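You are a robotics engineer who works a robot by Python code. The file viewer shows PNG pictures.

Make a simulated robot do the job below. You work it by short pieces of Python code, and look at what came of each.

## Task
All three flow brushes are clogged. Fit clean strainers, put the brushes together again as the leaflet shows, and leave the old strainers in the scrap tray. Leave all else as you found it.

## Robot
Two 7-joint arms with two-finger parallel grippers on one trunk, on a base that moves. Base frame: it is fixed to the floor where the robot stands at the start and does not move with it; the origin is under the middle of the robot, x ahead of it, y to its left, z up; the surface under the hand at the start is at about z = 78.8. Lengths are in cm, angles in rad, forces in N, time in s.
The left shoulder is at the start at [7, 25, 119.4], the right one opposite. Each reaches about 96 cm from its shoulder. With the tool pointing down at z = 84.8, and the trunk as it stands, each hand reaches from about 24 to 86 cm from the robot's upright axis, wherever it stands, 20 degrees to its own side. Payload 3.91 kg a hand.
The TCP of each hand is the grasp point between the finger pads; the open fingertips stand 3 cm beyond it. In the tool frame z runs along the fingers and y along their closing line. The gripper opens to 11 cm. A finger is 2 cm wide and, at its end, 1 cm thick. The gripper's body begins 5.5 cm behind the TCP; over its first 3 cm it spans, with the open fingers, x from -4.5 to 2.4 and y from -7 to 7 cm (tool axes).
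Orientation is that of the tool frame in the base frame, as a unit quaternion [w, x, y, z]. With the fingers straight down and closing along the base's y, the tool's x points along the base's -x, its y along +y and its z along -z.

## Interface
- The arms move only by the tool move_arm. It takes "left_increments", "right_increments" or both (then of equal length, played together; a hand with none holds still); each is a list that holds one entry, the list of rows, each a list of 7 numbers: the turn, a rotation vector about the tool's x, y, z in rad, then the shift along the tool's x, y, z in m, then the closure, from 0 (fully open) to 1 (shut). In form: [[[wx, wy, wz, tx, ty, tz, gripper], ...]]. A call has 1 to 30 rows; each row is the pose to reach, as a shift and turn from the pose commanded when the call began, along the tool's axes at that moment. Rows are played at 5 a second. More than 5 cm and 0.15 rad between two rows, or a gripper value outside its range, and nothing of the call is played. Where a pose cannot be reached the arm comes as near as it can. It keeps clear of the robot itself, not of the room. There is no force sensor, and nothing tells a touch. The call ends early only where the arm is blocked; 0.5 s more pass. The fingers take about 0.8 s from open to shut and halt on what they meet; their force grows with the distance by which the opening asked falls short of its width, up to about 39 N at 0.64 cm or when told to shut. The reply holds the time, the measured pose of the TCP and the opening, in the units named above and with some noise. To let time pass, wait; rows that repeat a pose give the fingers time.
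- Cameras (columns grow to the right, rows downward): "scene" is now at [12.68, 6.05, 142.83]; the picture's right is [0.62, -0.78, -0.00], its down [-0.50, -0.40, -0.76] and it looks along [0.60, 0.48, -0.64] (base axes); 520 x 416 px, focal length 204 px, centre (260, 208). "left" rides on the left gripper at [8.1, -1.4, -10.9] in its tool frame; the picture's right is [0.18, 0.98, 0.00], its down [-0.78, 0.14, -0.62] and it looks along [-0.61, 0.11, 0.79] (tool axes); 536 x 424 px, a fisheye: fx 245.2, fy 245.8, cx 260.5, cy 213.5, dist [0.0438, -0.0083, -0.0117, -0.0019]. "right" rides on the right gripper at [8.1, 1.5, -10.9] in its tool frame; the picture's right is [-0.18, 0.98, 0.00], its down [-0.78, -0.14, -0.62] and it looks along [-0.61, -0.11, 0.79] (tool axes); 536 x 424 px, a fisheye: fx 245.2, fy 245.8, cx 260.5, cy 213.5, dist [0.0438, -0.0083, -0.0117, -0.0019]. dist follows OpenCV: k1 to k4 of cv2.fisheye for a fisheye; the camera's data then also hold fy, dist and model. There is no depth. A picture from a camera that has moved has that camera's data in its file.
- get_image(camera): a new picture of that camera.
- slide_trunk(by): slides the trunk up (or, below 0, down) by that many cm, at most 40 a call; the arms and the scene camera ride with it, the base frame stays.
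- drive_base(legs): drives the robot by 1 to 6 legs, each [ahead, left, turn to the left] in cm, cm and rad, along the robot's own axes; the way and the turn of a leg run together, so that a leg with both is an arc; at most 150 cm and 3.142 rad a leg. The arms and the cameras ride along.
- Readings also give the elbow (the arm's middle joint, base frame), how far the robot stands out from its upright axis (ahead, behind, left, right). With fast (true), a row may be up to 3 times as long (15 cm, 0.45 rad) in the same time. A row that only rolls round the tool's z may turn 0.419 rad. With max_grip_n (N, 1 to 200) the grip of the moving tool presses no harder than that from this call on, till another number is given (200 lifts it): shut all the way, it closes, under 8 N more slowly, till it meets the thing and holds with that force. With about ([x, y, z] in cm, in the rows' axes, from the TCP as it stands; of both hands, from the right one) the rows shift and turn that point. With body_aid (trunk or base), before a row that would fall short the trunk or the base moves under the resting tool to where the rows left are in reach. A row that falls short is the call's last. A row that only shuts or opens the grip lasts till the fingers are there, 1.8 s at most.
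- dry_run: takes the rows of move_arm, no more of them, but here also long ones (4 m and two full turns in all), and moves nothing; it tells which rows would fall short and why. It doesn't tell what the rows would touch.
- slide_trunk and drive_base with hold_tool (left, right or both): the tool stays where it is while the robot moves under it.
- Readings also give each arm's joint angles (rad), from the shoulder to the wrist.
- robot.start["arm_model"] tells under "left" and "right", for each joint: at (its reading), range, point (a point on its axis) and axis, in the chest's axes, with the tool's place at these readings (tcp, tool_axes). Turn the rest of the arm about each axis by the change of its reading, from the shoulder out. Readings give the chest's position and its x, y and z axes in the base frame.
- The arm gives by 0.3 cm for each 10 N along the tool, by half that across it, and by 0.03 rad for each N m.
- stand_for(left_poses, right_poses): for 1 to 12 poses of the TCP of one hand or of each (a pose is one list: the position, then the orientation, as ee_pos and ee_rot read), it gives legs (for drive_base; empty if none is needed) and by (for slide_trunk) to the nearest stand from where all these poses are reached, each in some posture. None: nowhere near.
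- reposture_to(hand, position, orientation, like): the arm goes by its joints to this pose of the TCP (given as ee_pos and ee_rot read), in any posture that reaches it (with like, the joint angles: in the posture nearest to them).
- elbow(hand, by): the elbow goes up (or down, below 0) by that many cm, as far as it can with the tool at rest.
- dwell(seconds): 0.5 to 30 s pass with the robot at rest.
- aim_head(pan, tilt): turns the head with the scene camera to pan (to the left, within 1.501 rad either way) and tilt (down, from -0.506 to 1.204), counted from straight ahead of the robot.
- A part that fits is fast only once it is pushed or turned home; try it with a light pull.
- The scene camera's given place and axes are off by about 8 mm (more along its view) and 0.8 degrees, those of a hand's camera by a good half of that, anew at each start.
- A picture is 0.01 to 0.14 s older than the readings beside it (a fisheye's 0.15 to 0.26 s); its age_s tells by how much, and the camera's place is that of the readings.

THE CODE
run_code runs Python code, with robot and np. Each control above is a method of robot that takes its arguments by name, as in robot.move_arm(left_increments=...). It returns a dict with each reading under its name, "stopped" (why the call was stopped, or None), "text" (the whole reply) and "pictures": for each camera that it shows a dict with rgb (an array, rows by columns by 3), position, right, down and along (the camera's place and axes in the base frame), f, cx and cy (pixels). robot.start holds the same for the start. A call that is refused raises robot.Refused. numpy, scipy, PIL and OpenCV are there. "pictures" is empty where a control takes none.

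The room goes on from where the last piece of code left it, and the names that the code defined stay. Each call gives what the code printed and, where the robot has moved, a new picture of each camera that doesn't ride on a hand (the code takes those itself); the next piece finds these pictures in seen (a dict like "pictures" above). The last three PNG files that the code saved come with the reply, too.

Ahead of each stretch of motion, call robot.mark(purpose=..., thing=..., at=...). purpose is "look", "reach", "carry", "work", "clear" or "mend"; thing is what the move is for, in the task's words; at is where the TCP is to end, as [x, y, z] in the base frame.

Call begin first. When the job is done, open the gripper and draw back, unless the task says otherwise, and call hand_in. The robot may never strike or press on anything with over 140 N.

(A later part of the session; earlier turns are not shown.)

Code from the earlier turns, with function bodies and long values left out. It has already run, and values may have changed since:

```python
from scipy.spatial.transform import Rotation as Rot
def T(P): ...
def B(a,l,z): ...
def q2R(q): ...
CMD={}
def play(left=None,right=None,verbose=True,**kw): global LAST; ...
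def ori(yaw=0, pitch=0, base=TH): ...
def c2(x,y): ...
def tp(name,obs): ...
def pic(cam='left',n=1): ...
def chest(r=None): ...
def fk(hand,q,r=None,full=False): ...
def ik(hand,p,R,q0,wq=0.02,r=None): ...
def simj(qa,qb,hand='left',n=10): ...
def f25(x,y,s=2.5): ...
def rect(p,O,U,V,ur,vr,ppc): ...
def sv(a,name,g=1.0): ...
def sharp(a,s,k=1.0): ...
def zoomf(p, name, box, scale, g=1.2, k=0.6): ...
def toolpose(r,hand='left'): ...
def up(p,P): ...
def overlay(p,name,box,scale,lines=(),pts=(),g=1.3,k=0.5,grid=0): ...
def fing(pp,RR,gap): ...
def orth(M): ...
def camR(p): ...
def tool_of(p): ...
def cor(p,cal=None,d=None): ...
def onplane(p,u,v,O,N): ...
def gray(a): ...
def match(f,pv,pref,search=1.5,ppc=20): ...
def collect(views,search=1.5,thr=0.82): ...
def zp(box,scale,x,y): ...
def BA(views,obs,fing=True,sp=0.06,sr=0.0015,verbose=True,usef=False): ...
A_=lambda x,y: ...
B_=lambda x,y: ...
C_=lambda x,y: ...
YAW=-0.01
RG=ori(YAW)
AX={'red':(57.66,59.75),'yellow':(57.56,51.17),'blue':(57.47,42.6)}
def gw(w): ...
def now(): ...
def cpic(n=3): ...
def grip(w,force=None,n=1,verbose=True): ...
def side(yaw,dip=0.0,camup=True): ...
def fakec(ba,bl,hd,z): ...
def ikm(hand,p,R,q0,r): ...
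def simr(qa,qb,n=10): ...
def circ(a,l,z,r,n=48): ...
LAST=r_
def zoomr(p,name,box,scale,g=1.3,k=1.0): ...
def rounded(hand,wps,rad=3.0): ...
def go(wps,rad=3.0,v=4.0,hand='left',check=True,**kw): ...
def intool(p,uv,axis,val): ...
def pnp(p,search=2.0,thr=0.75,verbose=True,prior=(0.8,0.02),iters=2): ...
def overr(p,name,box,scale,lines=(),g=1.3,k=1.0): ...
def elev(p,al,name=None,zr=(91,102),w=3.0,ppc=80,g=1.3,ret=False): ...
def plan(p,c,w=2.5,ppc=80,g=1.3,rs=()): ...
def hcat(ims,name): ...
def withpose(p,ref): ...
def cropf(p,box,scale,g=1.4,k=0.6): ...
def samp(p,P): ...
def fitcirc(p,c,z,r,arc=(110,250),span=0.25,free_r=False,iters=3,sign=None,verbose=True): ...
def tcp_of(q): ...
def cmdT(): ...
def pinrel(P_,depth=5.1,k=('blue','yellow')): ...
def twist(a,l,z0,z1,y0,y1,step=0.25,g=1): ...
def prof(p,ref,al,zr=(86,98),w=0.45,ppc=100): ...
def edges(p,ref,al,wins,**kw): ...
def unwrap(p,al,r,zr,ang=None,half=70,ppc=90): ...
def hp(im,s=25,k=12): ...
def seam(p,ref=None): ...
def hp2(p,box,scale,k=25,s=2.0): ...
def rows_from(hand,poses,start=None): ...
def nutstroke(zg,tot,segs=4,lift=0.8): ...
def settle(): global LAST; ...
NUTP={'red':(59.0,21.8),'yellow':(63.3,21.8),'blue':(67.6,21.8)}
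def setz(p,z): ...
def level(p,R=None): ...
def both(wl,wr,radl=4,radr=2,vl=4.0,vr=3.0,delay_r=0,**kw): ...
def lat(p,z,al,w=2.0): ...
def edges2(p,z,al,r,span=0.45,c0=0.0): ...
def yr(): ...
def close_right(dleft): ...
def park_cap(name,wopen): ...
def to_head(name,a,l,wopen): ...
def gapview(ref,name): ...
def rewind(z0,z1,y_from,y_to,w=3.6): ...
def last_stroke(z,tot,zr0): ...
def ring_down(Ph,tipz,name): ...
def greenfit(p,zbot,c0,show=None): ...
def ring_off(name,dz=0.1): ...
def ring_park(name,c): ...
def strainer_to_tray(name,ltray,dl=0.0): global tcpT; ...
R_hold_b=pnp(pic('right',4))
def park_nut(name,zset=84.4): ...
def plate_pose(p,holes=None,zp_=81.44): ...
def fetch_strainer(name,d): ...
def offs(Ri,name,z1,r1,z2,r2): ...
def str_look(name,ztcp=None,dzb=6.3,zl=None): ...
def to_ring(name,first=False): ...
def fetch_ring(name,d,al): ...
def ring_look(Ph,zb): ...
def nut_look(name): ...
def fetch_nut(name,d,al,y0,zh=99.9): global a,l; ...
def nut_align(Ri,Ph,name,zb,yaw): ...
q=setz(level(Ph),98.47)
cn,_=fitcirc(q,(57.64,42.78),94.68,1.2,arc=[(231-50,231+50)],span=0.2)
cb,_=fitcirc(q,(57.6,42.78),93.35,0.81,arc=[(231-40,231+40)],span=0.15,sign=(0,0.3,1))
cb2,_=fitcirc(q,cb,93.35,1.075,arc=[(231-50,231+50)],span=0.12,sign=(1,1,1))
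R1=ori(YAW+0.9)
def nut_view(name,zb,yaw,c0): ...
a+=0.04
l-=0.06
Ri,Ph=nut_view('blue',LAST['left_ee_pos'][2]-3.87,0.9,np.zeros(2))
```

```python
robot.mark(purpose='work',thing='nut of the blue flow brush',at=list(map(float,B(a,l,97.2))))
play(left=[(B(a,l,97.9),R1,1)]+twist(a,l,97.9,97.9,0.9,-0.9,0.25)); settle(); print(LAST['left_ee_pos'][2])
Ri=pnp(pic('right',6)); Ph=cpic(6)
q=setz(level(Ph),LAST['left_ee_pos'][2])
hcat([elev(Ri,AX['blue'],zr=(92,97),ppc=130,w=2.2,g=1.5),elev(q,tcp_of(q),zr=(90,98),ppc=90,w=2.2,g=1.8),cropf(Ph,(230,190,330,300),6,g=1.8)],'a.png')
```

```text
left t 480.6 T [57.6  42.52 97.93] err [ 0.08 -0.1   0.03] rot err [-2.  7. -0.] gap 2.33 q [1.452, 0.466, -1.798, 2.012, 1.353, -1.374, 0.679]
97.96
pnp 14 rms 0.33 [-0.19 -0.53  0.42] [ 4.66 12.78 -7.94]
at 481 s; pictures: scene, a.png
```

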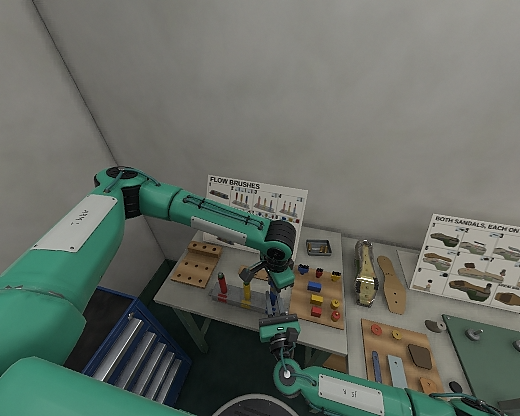

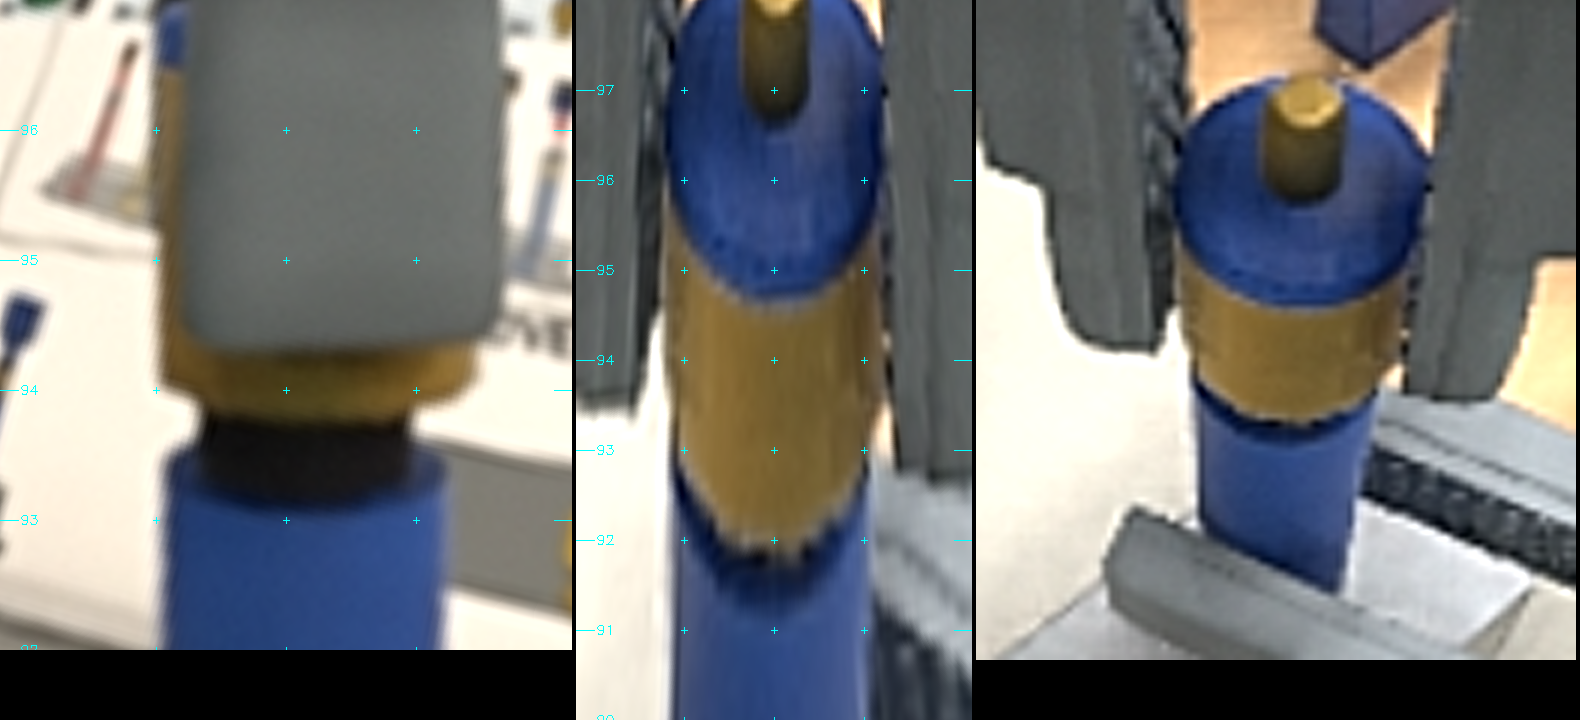

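```python
a-=0.02; l+=0.04
play(left=twist(a,l,97.9,97.3,-0.9,-1.4,0.12)); print(LAST['left_ee_pos'][2])
def gap(name,zr=(92.5,95.5)):
    Ri=pnp(pic('right',5),verbose=False); return elev(Ri,AX[name],zr=zr,ppc=130,w=1.8,g=1.5)
settle(); g0=gap('blue'); print(LAST['left_ee_pos'][2])
hcat([g0],'a.png')
```

```text
left t 482.5 T [57.56 42.62 97.72] err [ 0.06 -0.04  0.42] rot err [-2.  8. -2.] gap 2.33 q [1.468, 0.463, -1.824, 2.012, 1.353, -1.353, 0.188]
97.72
97.72
at 483 s; pictures: scene, a.png
```

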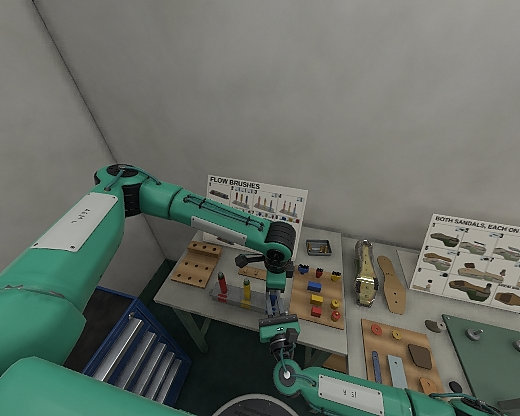

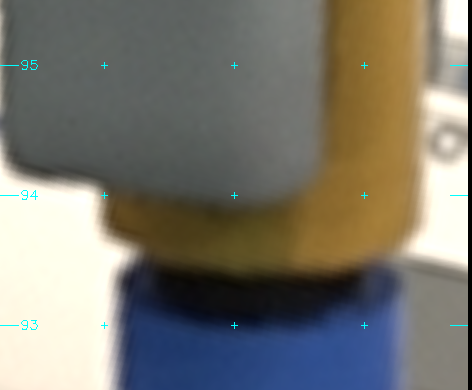

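```python
a-=0.03; l+=0.06
play(left=[(B(a,l,97.4),ori(YAW-1.5),1)]+twist(a,l,97.4,97.4,-1.5,-4.3,0.33)); settle(); print(LAST['left_ee_pos'][2])
g1=gap('blue'); hcat([g0,g1],'a.png'); tot=2.9
```

```text
left t 485.4 T [57.57 42.64 97.64] err [ 0.1  -0.08  0.24] rot err [ 4. -6.  1.] gap 2.33 q [1.618, 0.414, -2.0, 2.012, 1.422, -1.189, -2.681]
97.64
at 486 s; pictures: scene, a.png
```

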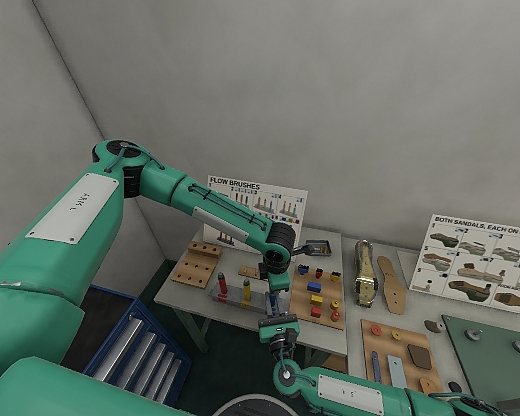

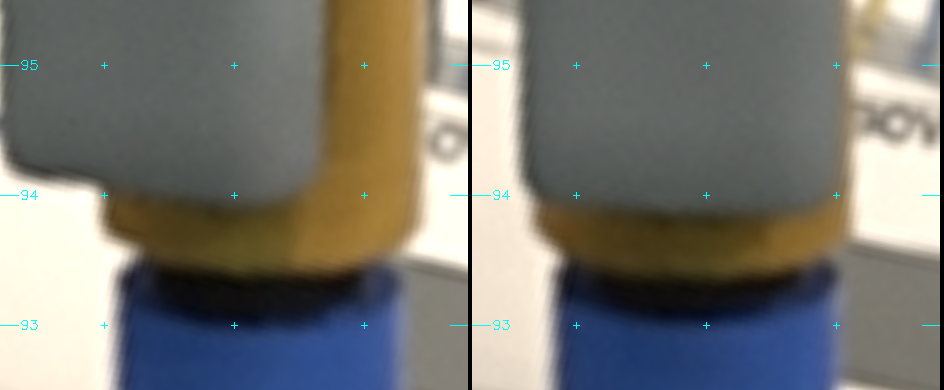

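```python
def stroke(zg,y_from,Y1,Y0,press=0.2,yend=None):
    rewind(zg,zg,y_from,Y1)
    yend=Y0 if yend is None else yend
    play(left=[(B(a,l,zg-press),ori(YAW+Y1-0.1),1)]+twist(a,l,zg-press,zg-press,Y1-0.1,yend,0.36)); settle(); print('z',LAST['left_ee_pos'][2])
    return Y1-yend
tot+=stroke(97.45,-4.3,1.1,-4.3,0.2)
g2=gap('blue'); hcat([g0,g1,g2],'a.png'); print(tot)
```

```text
left t 494.0 T [57.44 42.61 97.28] err [-0.03 -0.11  0.03] rot err [ 7. -3. -3.] gap 2.32 q [1.63, 0.407, -2.011, 2.014, 1.428, -1.178, -2.674]
z 97.28
8.3
at 494 s; pictures: scene, a.png
```

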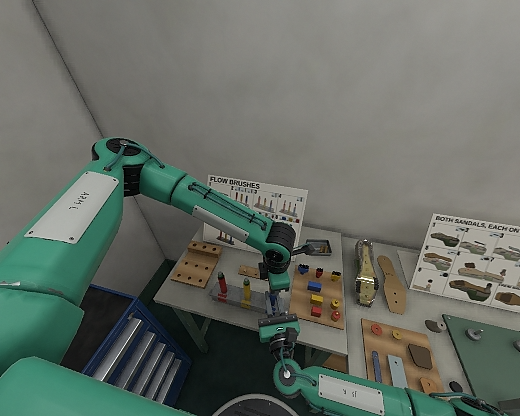

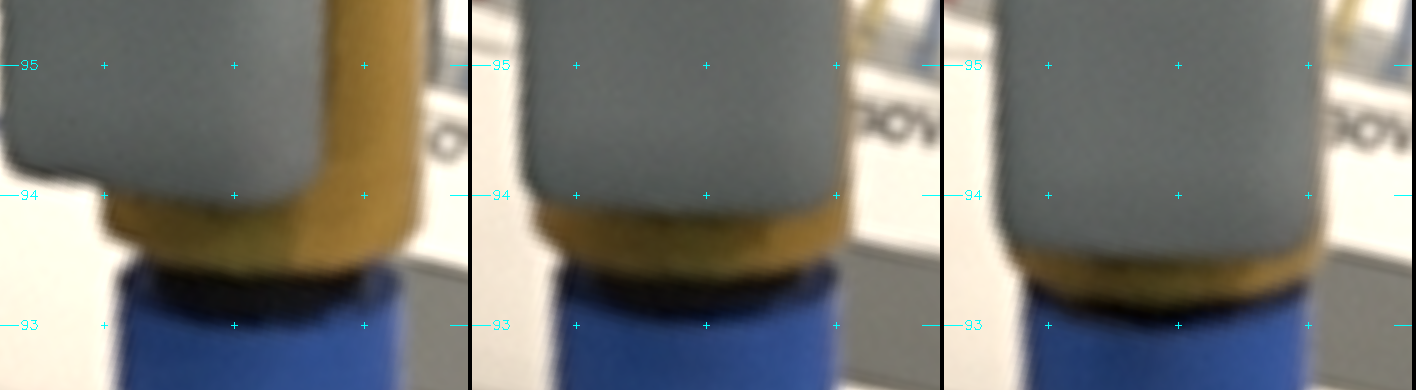

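```python
def lag():
    Rm=q2R(LAST['left_ee_rot']); return -Rot.from_matrix(CMD['left'][1].T@Rm).as_rotvec()[2]*1000
def stroke_w(zg,y_from,Y1,Y0,press=0.2,seg=1.8,thr=14,first=None):
    rewind(zg,zg,y_from,Y1); y=Y1; k=0
    while y>Y0+1e-6:
        s_=first if (k==0 and first) else seg
        y1=max(Y0,y-s_)
        if y1-Y0<0.25*seg: y1=Y0
        pl=([(B(a,l,zg-press),ori(YAW+y-0.1),1)]+twist(a,l,zg-press,zg-press,y-0.1,y1,0.36)) if k==0 else twist(a,l,zg-press,zg-press,y,y1,0.36)
        play(left=pl,verbose=False); y=y1; k+=1
        print('  yaw %.2f lag %.0f z %.2f gap %.2f'%(y,lag(),LAST['left_ee_pos'][2],LAST['left_finger_gap']),'stopped',LAST['stopped'])
        if abs(lag())>thr or LAST['stopped']: break
    settle(); return Y1-y,y
d_,yw=stroke_w(97.4,-4.3,1.1,-4.3,0.2,seg=1.8); tot+=d_
g3=gap('blue'); hcat([g1,g2,g3],'a.png'); print(tot,yw,lag())
```

```text
yaw -0.70 lag 6 z 97.37 gap 2.36 stopped None
  yaw -2.50 lag 0 z 97.32 gap 2.36 stopped None
  yaw -4.30 lag 1 z 97.31 gap 2.36 stopped None
13.700000000000001 -4.3 -3.168719566668086
at 504 s; pictures: scene, a.png
```

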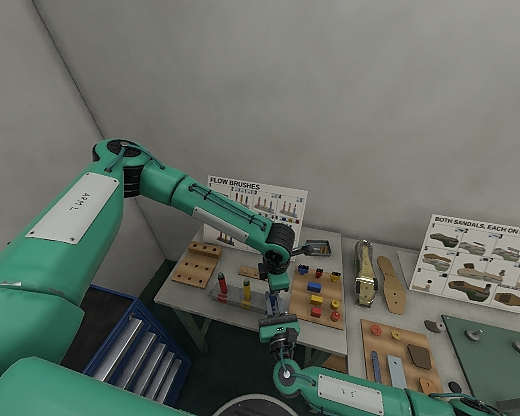

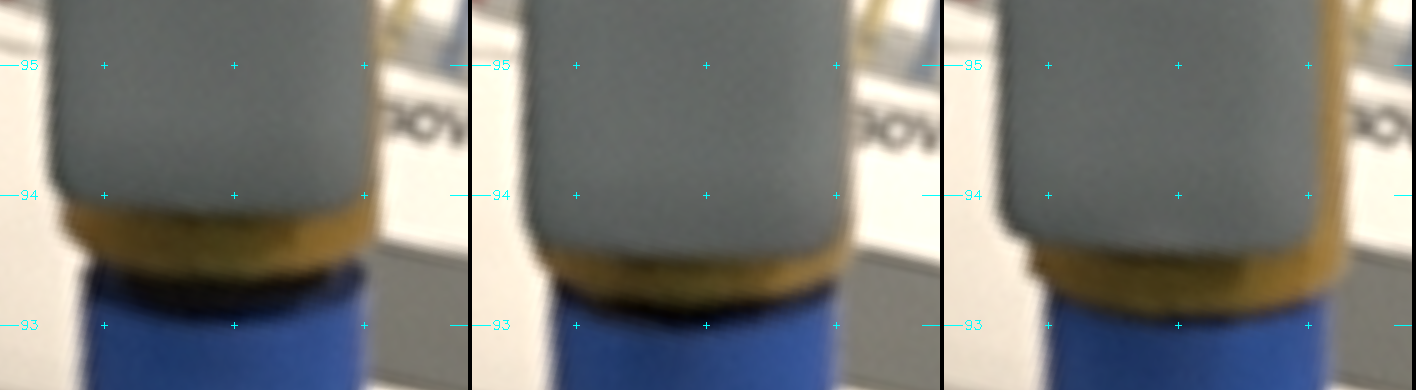

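```python
d_,yw=stroke_w(97.35,-4.3,1.1,-4.3,0.15,seg=0.7,first=1.4,thr=12); tot+=d_
g4=gap('blue'); hcat([g2,g3,g4],'a.png'); print(tot,yw,lag())
```

```text
yaw -0.30 lag -0 z 97.30 gap 2.33 stopped None
  yaw -1.00 lag -3 z 97.24 gap 2.33 stopped None
  yaw -1.70 lag -5 z 97.22 gap 2.33 stopped None
  yaw -2.40 lag 1 z 97.22 gap 2.33 stopped None
  yaw -3.10 lag -2 z 97.32 gap 2.33 stopped None
  yaw -3.80 lag 11 z 97.31 gap 2.33 stopped None
  yaw -4.30 lag -1 z 97.27 gap 2.38 stopped None
19.1 -4.3 -1.3387812514168465
at 515 s; pictures: scene, a.png
```

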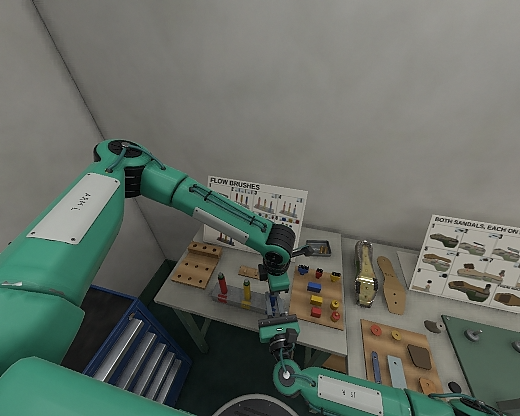

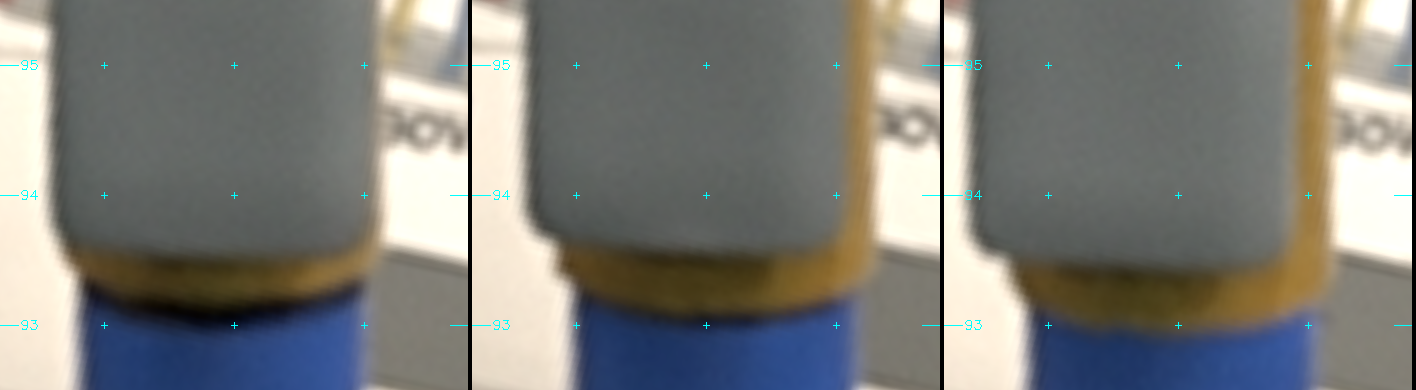

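```python
Rn=pic('right',8)
q=dict(R_hold_b); q['rgb']=Rn['rgb']
hcat([elev(R_hold_b,AX['blue'],zr=(88,97),ppc=100,w=2.6,g=1.5),elev(q,AX['blue'],zr=(88,97),ppc=100,w=2.6,g=1.5)],'a.png')
Ph=cpic(4); hcat([cropf(Ph,(220,170,340,310),6,g=1.8)],'b.png')
```

```text
at 515 s; pictures: a.png, b.png
```

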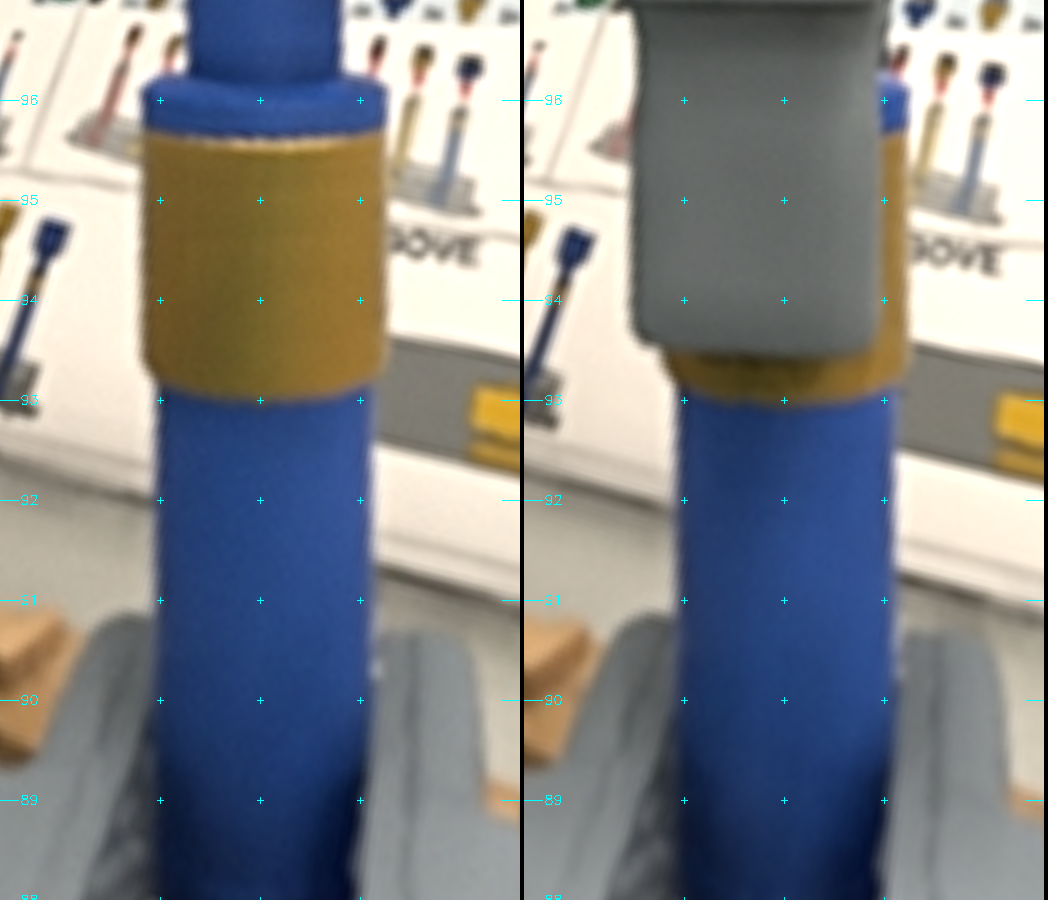

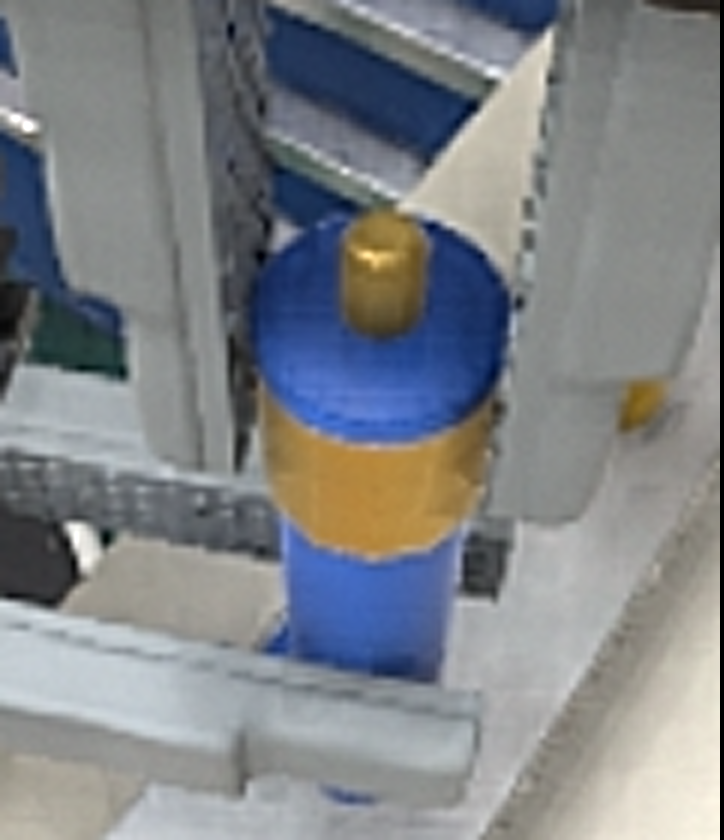

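```python
rewind(97.35,97.35,-4.3,0.6); print('gap',LAST['left_finger_gap'],'lag',lag())
settle(); Ra=pic('right',5); Pa=cpic(4)
y=0.6
for k in range(5):
    y-=0.12; play(left=[(B(a,l,97.3),ori(YAW+y),1)],verbose=False)
    print('yaw %.2f lag %.0f gap %.2f'%(y,lag(),LAST['left_finger_gap']),LAST['left_joint angles'][6],LAST['stopped'])
    if lag()>20: break
settle(); print(lag()); Rb=pic('right',5); Pb=cpic(4); yw=y
qa=dict(R_hold_b); qa['rgb']=Ra['rgb']; qb=dict(R_hold_b); qb['rgb']=Rb['rgb']
hcat([elev(x,AX['blue'],zr=(92,98),ppc=110,w=1.8,g=1.5) for x in (R_hold_b,qa,qb)],'a.png')
hcat([cropf(x,(240,190,320,280),8,g=1.8) for x in (Pa,Pb)],'b.png')
```

```text
gap 2.39 lag 1.7694811064842584
yaw 0.48 lag 9 gap 2.39 2.053 None
yaw 0.36 lag -0 gap 2.35 1.927 None
yaw 0.24 lag 14 gap 2.34 1.817 None
yaw 0.12 lag 18 gap 2.35 1.703 None
yaw 0.00 lag 14 gap 2.38 1.581 None
13.781751760798032
at 522 s; pictures: scene, a.png, b.png
```

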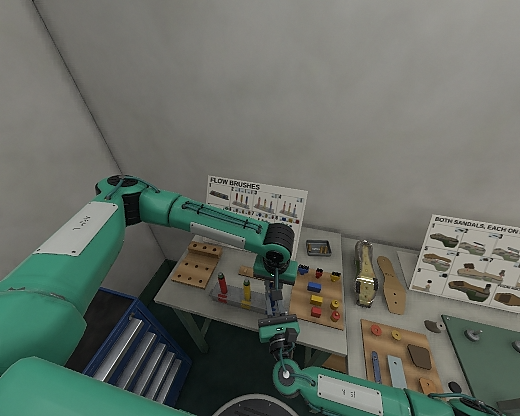

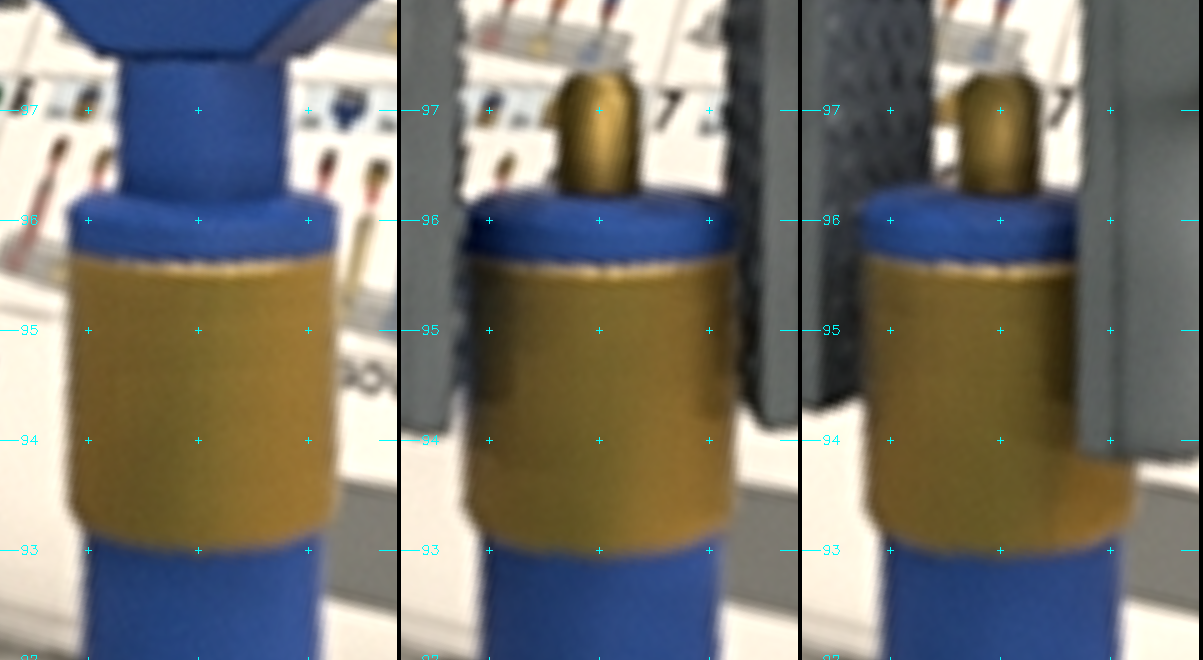

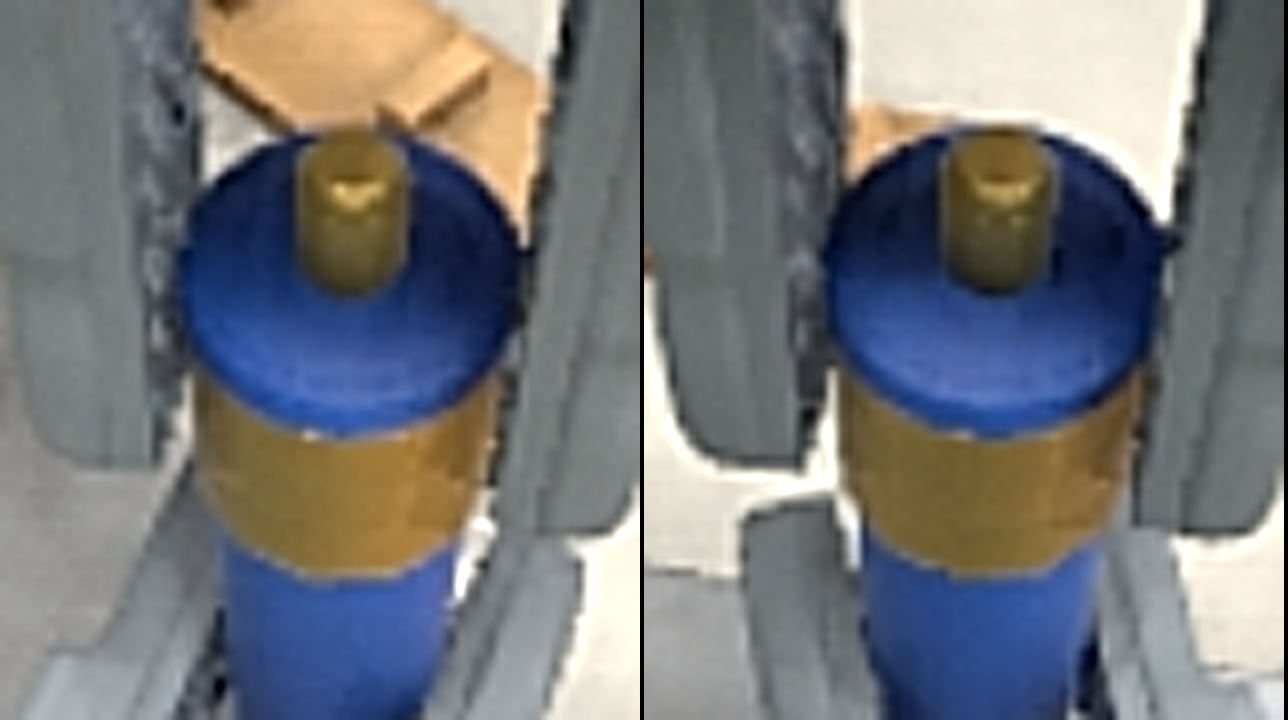

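```python
robot.mark(purpose='clear',thing='nut on the blue flow brush',at=list(map(float,B(a,l,101))))
grip(3.7); NSEAT={'blue':cmdT().copy()}
def nut_look(name):
    Ph=cpic(4); z=LAST['left_ee_pos'][2]*0.5+cmdT()[2]*0.5
    q=setz(level(Ph),z); t5=tcp_of(q); print('tcp',t5)
    cn,rn=fitcirc(q,t5,83.5,1.24,arc=[(-70,70)],span=0.45)
    cb,_=fitcirc(q,cn,80.65,1.2,arc=[(120,240)],span=0.3)
    print('top - tcp',cn-t5[:2],'foot - tcp',cb-t5[:2])
    return Ph,[cropf(Ph,(200,180,360,320),4),plan(q,(*cn,83.5),1.8,110,1.6,(1.24,)),plan(q,(*cb,80.65),1.8,110,1.6,(1.2,))]
def to_nut(name):
    c=cmdT(); pa,pl_=NUTP[name]
    robot.mark(purpose='reach',thing='nut of the %s flow brush'%name,at=list(map(float,B(pa,pl_,84.4))))
    go([(B(c[0],c[1],101.3),RG,None,1.8),(B(c[0]+1,c[1]-2,102.8),RG),(B(max(pa-2.5,59.5),32,102.3),RG),(B(pa,pl_+0.3,94),RG,gw(3.7)),(B(pa,pl_,89.5),RG,None,3.0),(B(pa,pl_,87.5),RG,None,1.2)],rad=[1,2,4,3,0]); settle()
to_nut('yellow')
Ri=pnp(pic('right',4)); Ph,ims=nut_look('yellow')
hcat([elev(Ri,AX['blue'],zr=(92,98),ppc=90,w=1.6,g=1.4)]+ims,'a.png')
```

```text
left t 523.0 T [57.51 42.7  97.34] err [ 0.04 -0.02  0.04] rot err [-1.  6. -8.] gap 3.67 q [1.393, 0.48, -1.759, 2.009, 1.311, -1.396, 1.573]
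left t 526.0 T [63.5  21.55 87.49] err [ 0.2  -0.25 -0.01] rot err [ 1.  6. -6.] gap 3.67 q [1.246, -0.091, -1.789, 1.279, 1.307, -1.306, 1.445]
   elbow [ 57.36  56.84 116.81]
pnp 20 rms 0.30 [-0.38 -0.45  0.46] [ 4.87 12.36 -6.47]
tcp [63.3 21.8 87.5]
circle [62.88 21.92] z 83.50 r 1.240 rms 0.012
circle [62.94 21.93] z 80.65 r 1.200 rms 0.015
top - tcp [-0.42  0.12] foot - tcp [-0.36  0.13]
at 527 s; pictures: scene, a.png
```

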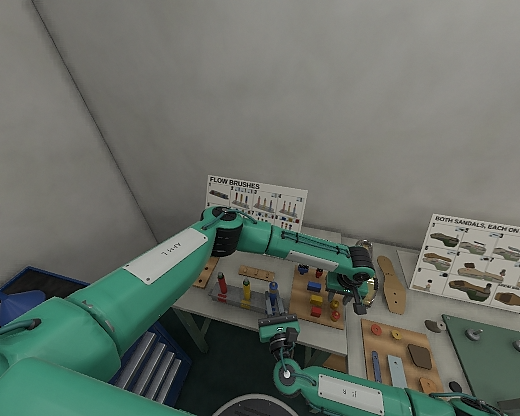

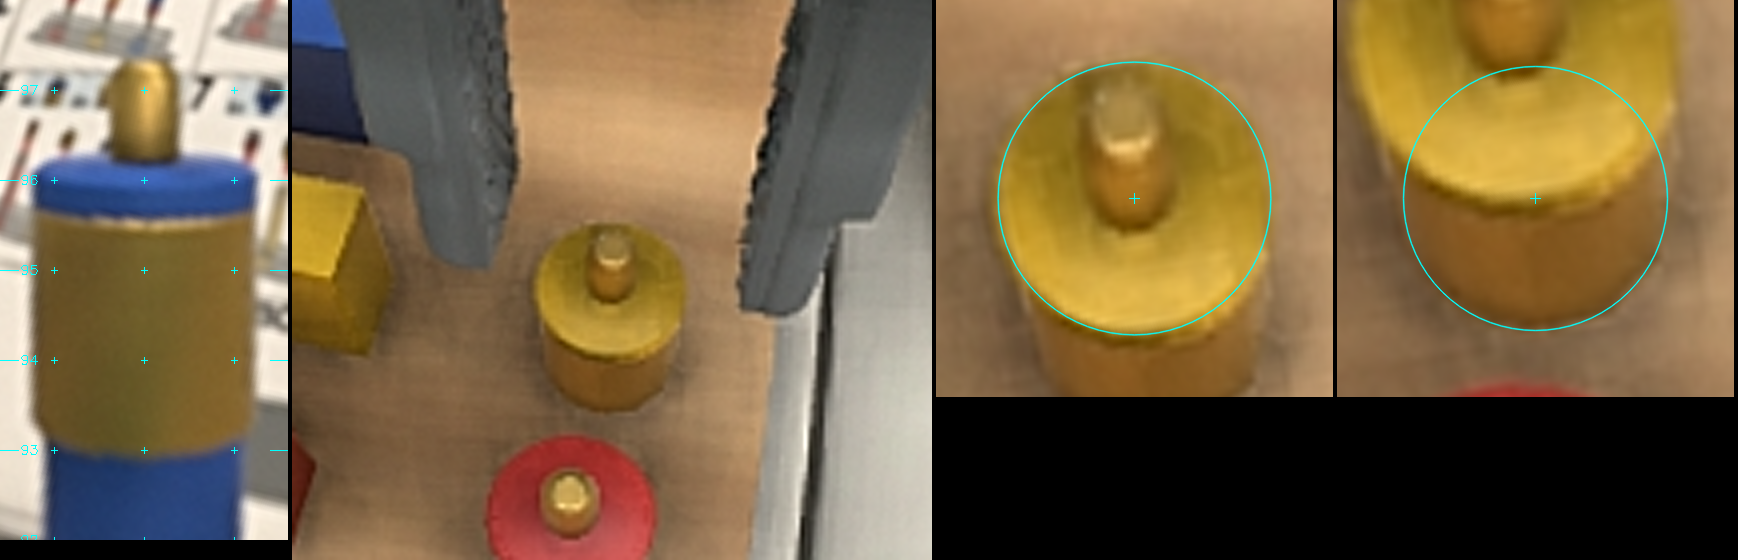

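```python
def fetch_nut(name,d,al,y0,zh=99.9):
    global a,l
    c=cmdT()+d
    go([(B(c[0],c[1],86),RG),(B(*c),RG,gw(3.3))],v=1.2,rad=0.5); play(left=[(B(*c),RG,1)]*2,max_grip_n=200); assert 2.2<LAST['left_finger_gap']<2.55
    a,l=al; R1=ori(YAW+y0)
    robot.mark(purpose='carry',thing='nut of the %s flow brush'%name,at=list(map(float,B(a,l,97.5))))
    go([(B(c[0],c[1],87),RG,None,1.5),(B(c[0],c[1],93),RG),(B(62,32,103),ori(YAW+y0*0.4)),(B(a+1.5,l-3,103.3),R1),(B(a,l,102.2),R1,None,2.0),(B(a,l,zh),R1,None,0.8)],rad=[0,3,4,1.5,0.3]); settle()
    assert 2.2<LAST['left_finger_gap']<2.55
fetch_nut('yellow',np.array([-0.28,0.1,-3.05]),(57.55,51.25),0.0,99.75)
Ri=pnp(pic('right',5)); Ph=cpic(5)
d,du,u=nut_align(Ri,Ph,'yellow',LAST['left_ee_pos'][2]-3.87,0.0)
```

```text
left t 528.2 T [63.11 21.76 84.49] err [ 0.09 -0.14  0.04] rot err [-2. -0.  0.] gap 3.26 q [1.21, -0.105, -1.827, 1.234, 1.286, -1.262, 1.429]
   elbow [ 56.37  56.19 115.95]
left t 528.9 T [63.09 21.79 84.48] err [ 0.07 -0.11  0.03] rot err [-2.  2.  0.] gap 2.35 q [1.21, -0.105, -1.827, 1.236, 1.286, -1.262, 1.429]
left t 532.6 T [57.4  51.23 99.89] err [-0.15 -0.02  0.14] rot err [-2.  2.  0.] gap 2.35 q [1.442, 0.717, -1.742, 2.135, 1.349, -1.414, 1.443]
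   elbow [ 50.92  87.01 125.48]
pnp 21 rms 0.28 [-0.15 -0.52  0.36] [ 4.12 12.29 -6.01]
right cam [-1.62  0.82] [-1.11  1.05] barrel - nut along [ 0.8 -0.6] 0.375
circle [57.25 51.1 ] z 96.05 r 1.200 rms 0.016
circle [57.22 51.38] z 93.40 r 0.810 rms 0.020
nut - tcp [-0.3  -0.15] left cam barrel - nut [-0.03  0.27] along u -0.186
at 533 s; pictures: scene, a.png
```

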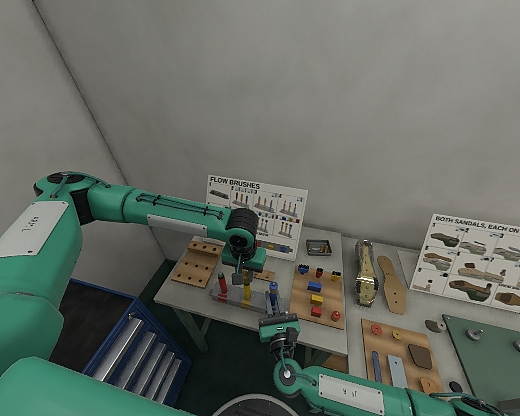

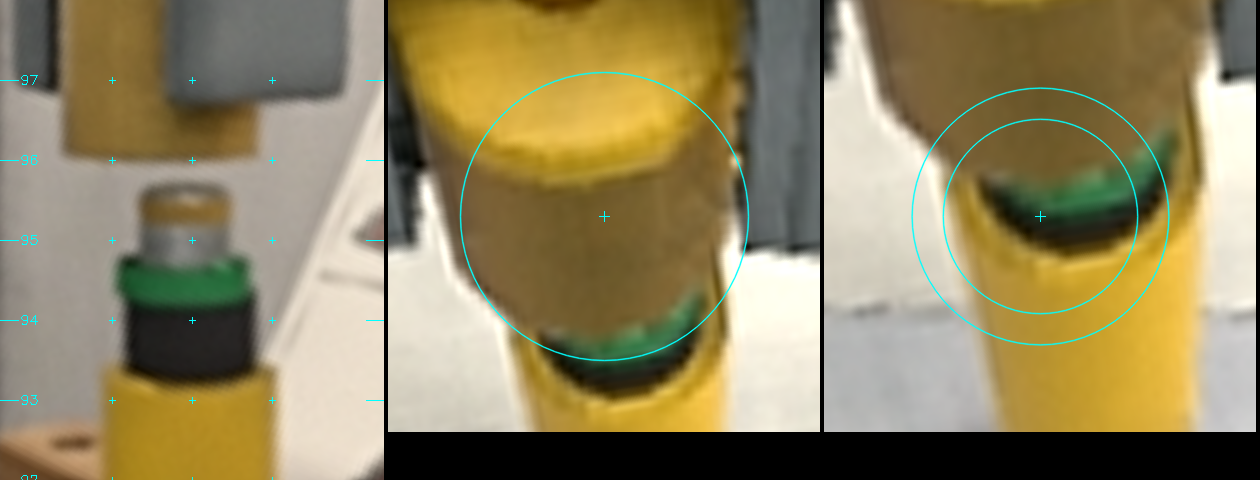

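```python
def nut_two(name,zb,yaw,cn0=(0,0),cb0=(0,0),pics=None):
    Ri,Ph=pics or (pnp(pic('right',6),verbose=False),cpic(6)); f=180+np.degrees(yaw)
    n_=B(*AX[name],0)-Ri['position']; n_[2]=0; n_/=np.linalg.norm(n_); nv=T(n_)[:2]; u=np.array([nv[1],-nv[0]])
    eb=edges2(Ri,92.8,AX[name],1.07,0.35); es=edges2(Ri,93.9,AX[name],0.81,0.25,c0=eb.mean()); er=edges2(Ri,94.55,AX[name],0.83,0.25,c0=eb.mean()); en=edges2(Ri,zb+0.3,AX[name],1.21,0.5,c0=eb.mean())
    print('right: barrel %.3f spigot %.3f ring %.3f nut %.3f (w %.2f)'%(eb.mean(),es.mean(),er.mean(),en.mean(),en[1]-en[0]),u)
    q=setz(level(Ph),zb+3.82); t5=tcp_of(q)[:2]
    ct,_=fitcirc(q,t5+cn0,zb+2.85,1.22,arc=[(f-180-60,f-180+60)],span=0.25,verbose=False)
    cn,_=fitcirc(q,ct,zb,1.2,arc=[(f-60,f+60)],span=0.13,verbose=False)
    v2=np.array([np.sin(yaw),-np.cos(yaw)])
    e1=edges2(q,90.3,t5,1.07,0.45); e2=edges2(q,89.3,t5,1.07,0.45)
    n_=B(*t5,0)-q['position']; n_[2]=0; n_/=np.linalg.norm(n_); nl=T(n_)[:2]; ul=np.array([nl[1],-nl[0]])
    dl_=e1.mean()-(cn-t5)@ul
    d=np.linalg.solve(np.array([u,ul]),[es.mean()-en.mean(),dl_])
    print('nut top-tcp',ct-t5,'bottom-tcp',cn-t5,'left lateral barrel',e1,e2.mean(),'=> barrel - nut',d)
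    hcat([elev(Ri,AX[name],zr=(92.5,97.5),ppc=100,w=2.0,g=1.4),plan(q,(*ct,zb+2.85),1.8,110,1.6,(1.22,)),plan(q,(*cn,zb),1.8,110,1.8,(1.2,)),plan(q,(*(cn+d),93.37),1.8,110,1.8,(0.81,1.07))],'a.png')
    return d
d=nut_two('yellow',96.07,0.0,pics=(Ri,Ph))
```

```text
right: barrel -0.027 spigot -0.027 ring -0.116 nut -0.406 (w 2.45) [ 0.8 -0.6]
nut top-tcp [-0.17 -0.01] bottom-tcp [-0.19 -0.05] left lateral barrel [-0.88  1.26] 0.17046625612226435 => barrel - nut [ 0.39 -0.12]
at 533 s; pictures: a.png
```

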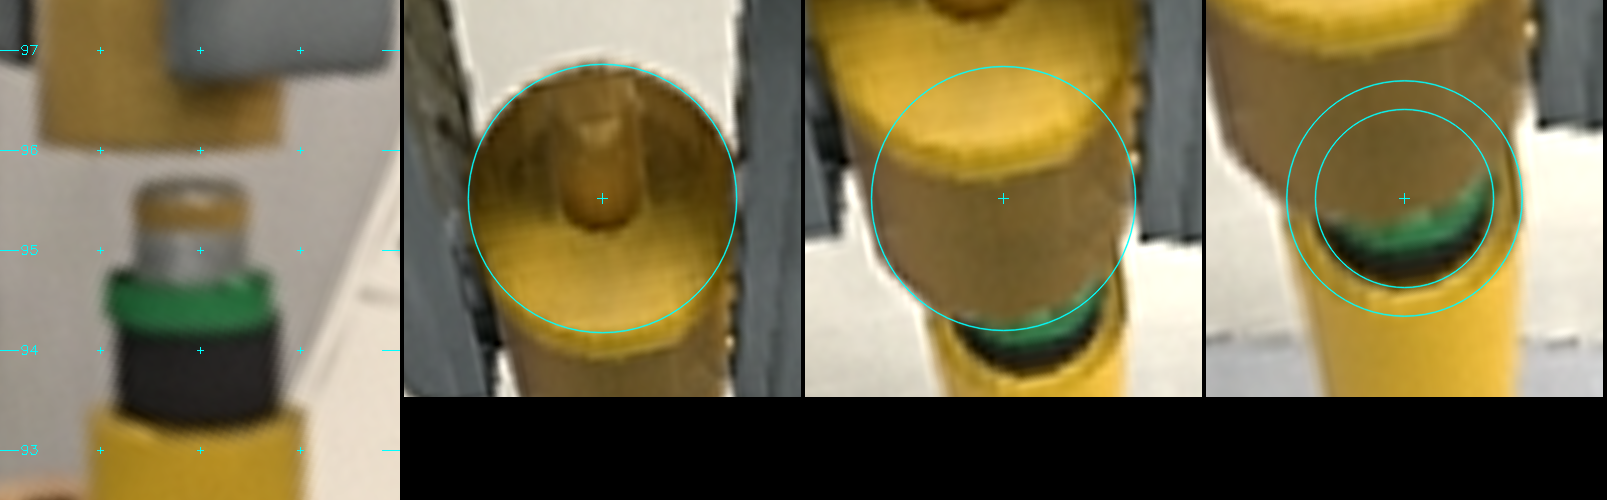

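```python
a+=0.31; l-=0.08
go([(B(a,l,99.6),RG,None,0.3),(B(a,l,98.7),RG,None,0.5)],rad=0); settle()
d=nut_two('yellow',95.02,0.0,cn0=np.array([-0.17,-0.02]))
```

```text
left t 534.4 T [57.85 51.03 98.71] err [-0.01 -0.14  0.01] rot err [0. 0. 0.] gap 2.35 q [1.422, 0.707, -1.749, 2.114, 1.328, -1.4, 1.436]
   elbow [ 51.1   86.72 124.62]
right: barrel 0.026 spigot 0.026 ring -0.066 nut 0.107 (w 2.53) [ 0.8 -0.6]
nut top-tcp [-0.17 -0.01] bottom-tcp [-0.18 -0.02] left lateral barrel [-1.16  1.09] -0.0274488790188695 => barrel - nut [-0.08  0.03]
at 535 s; pictures: scene, a.png
```

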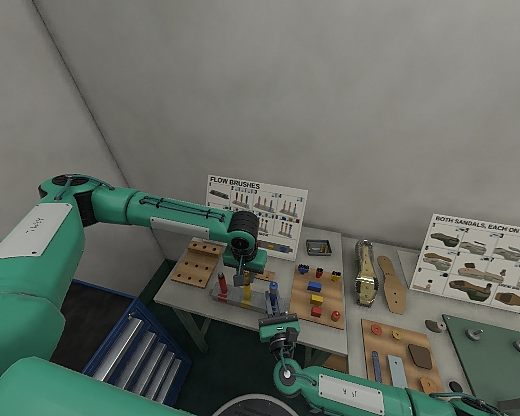

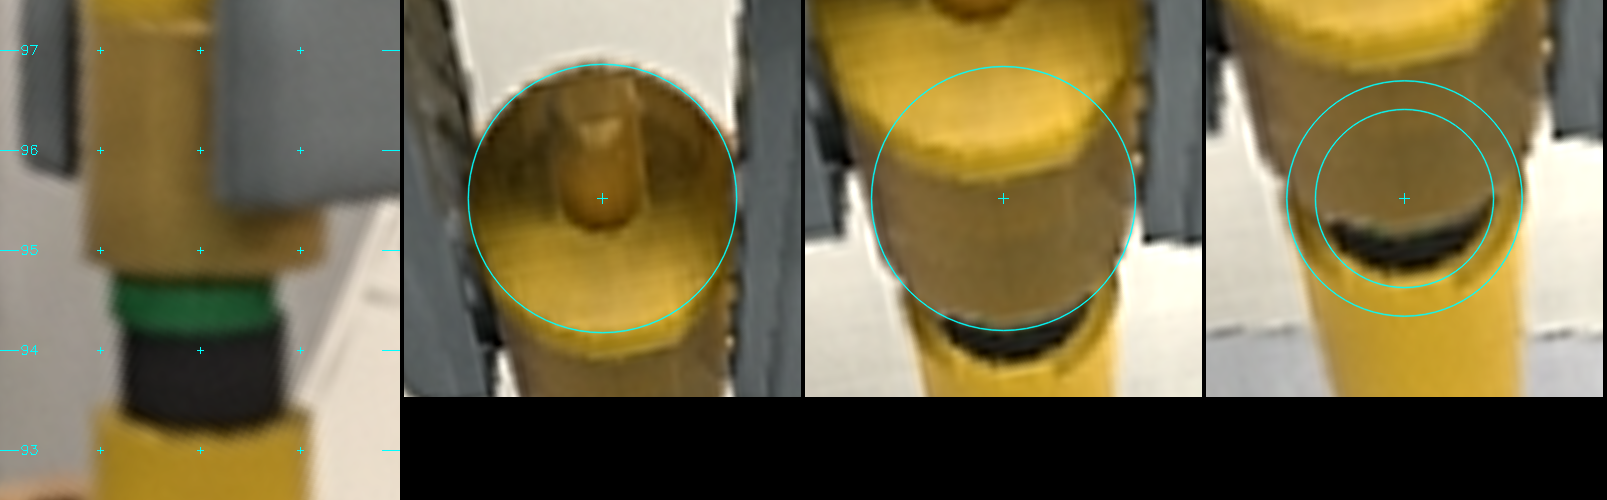

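```python
a-=0.06; l+=0.04
play(left=[(B(a,l,z),RG,1) for z in (98.7,98.55,98.4,98.3)]); settle(); print(LAST['left_ee_pos'][2])
d=nut_two('yellow',94.55,0.0,cn0=np.array([-0.17,-0.02]))
```

```text
left t 535.9 T [57.75 51.07 98.58] err [-0.05 -0.14  0.28] rot err [-0.  2.  0.] gap 2.35 q [1.419, 0.707, -1.751, 2.114, 1.325, -1.398, 1.438]
98.58
right: barrel 0.030 spigot 0.032 ring -0.060 nut 0.077 (w 2.54) [ 0.8 -0.6]
nut top-tcp [-0.18 -0.01] bottom-tcp [-0.18 -0.03] left lateral barrel [-1.15  1.09] -0.00717931049705578 => barrel - nut [-0.03  0.03]
at 536 s; pictures: scene, a.png
```

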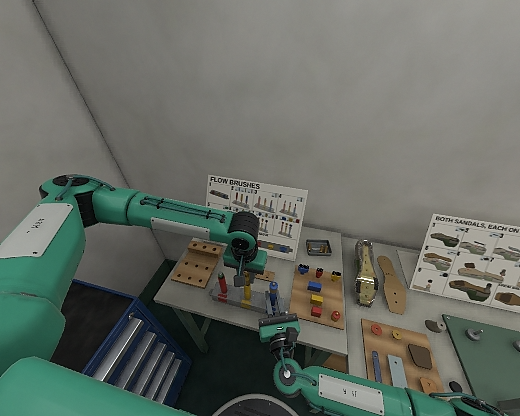

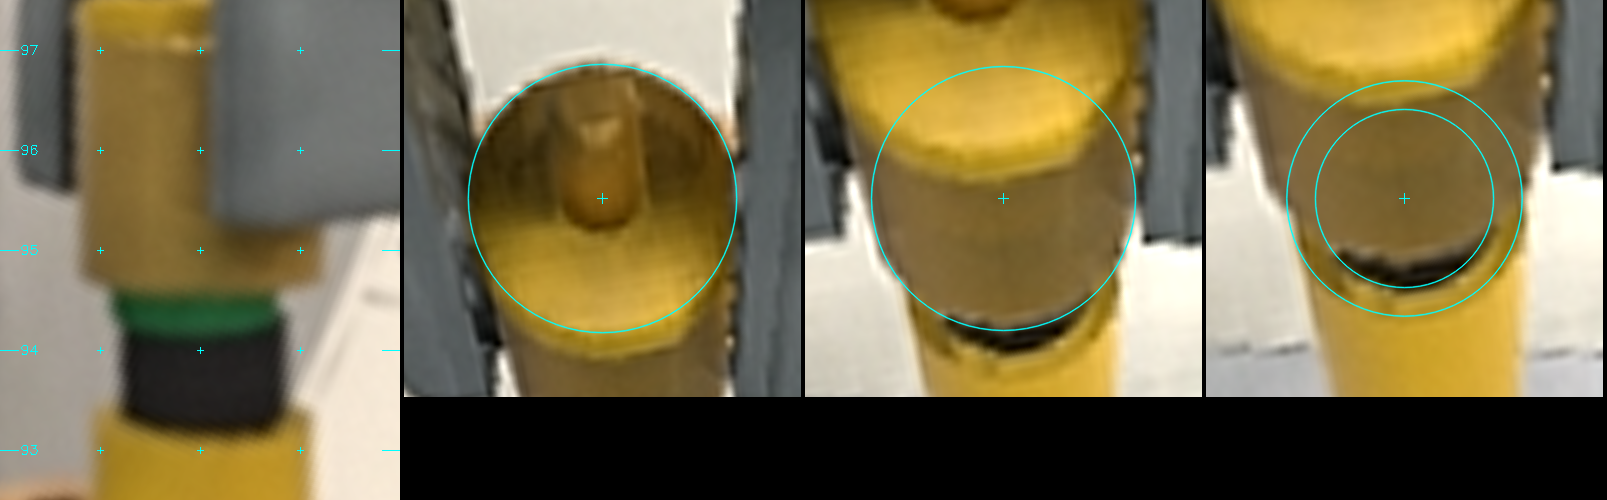

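```python
ECC=np.array([-0.17,-0.02])
def npose(ax,z,y,g=1):
    c_,s_=np.cos(y),np.sin(y); e=np.array([c_*ECC[0]-s_*ECC[1],s_*ECC[0]+c_*ECC[1]])
    return (B(ax[0]-e[0],ax[1]-e[1],z),ori(YAW+y),g)
NAX=np.array([a,l])+ECC
robot.mark(purpose='work',thing='nut of the yellow flow brush',at=list(map(float,B(*NAX,97.3))))
N0=NAX.copy(); NAX=NAX+np.array([-0.07,0.03])
play(left=[npose(N0,98.6,0),npose(NAX,98.65,0)]+[npose(NAX,z,y) for z,y in ((98.58,-0.05),(98.48,-0.15),(98.38,-0.27),(98.28,-0.39),(98.22,-0.5))]); yw=-0.5; settle(); print(LAST['left_ee_pos'][2])
g0=gap('yellow',(92.8,96)); hcat([g0],'a.png')
```

```text
left t 538.3 T [57.8  50.93 98.26] err [ 0.08 -0.23  0.04] rot err [ 1.  6. -2.] gap 2.35 q [1.45, 0.7, -1.792, 2.112, 1.333, -1.368, 0.946]
98.24
at 539 s; pictures: scene, a.png
```

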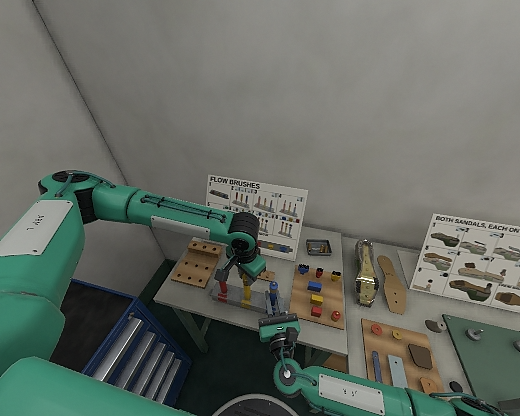

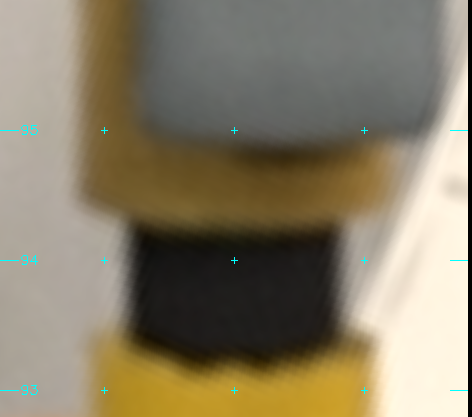

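```python
def lower_turning(z,y,zend,dz=0.12,dy=0.13,n=3,ymin=-2.5):
    while z>zend+1e-6 and y>ymin:
        rows=[]
        for k in range(n):
            z=max(zend,z-dz); y-=dy; rows.append(npose(NAX,z,y))
        play(left=rows,verbose=False); e=LAST['left_ee_pos'][2]-z; print('  z %.2f yaw %.2f err %.2f'%(z,y,e))
        if e>0.3: break
    return z,y
z_,yw=lower_turning(98.22,yw,97.3); settle()
g1=gap('yellow',(92.8,96)); hcat([g0,g1],'a.png')
```

```text
z 97.86 yaw -0.89 err -0.03
  z 97.50 yaw -1.28 err 0.20
  z 97.30 yaw -1.67 err 0.33
at 542 s; pictures: scene, a.png
```

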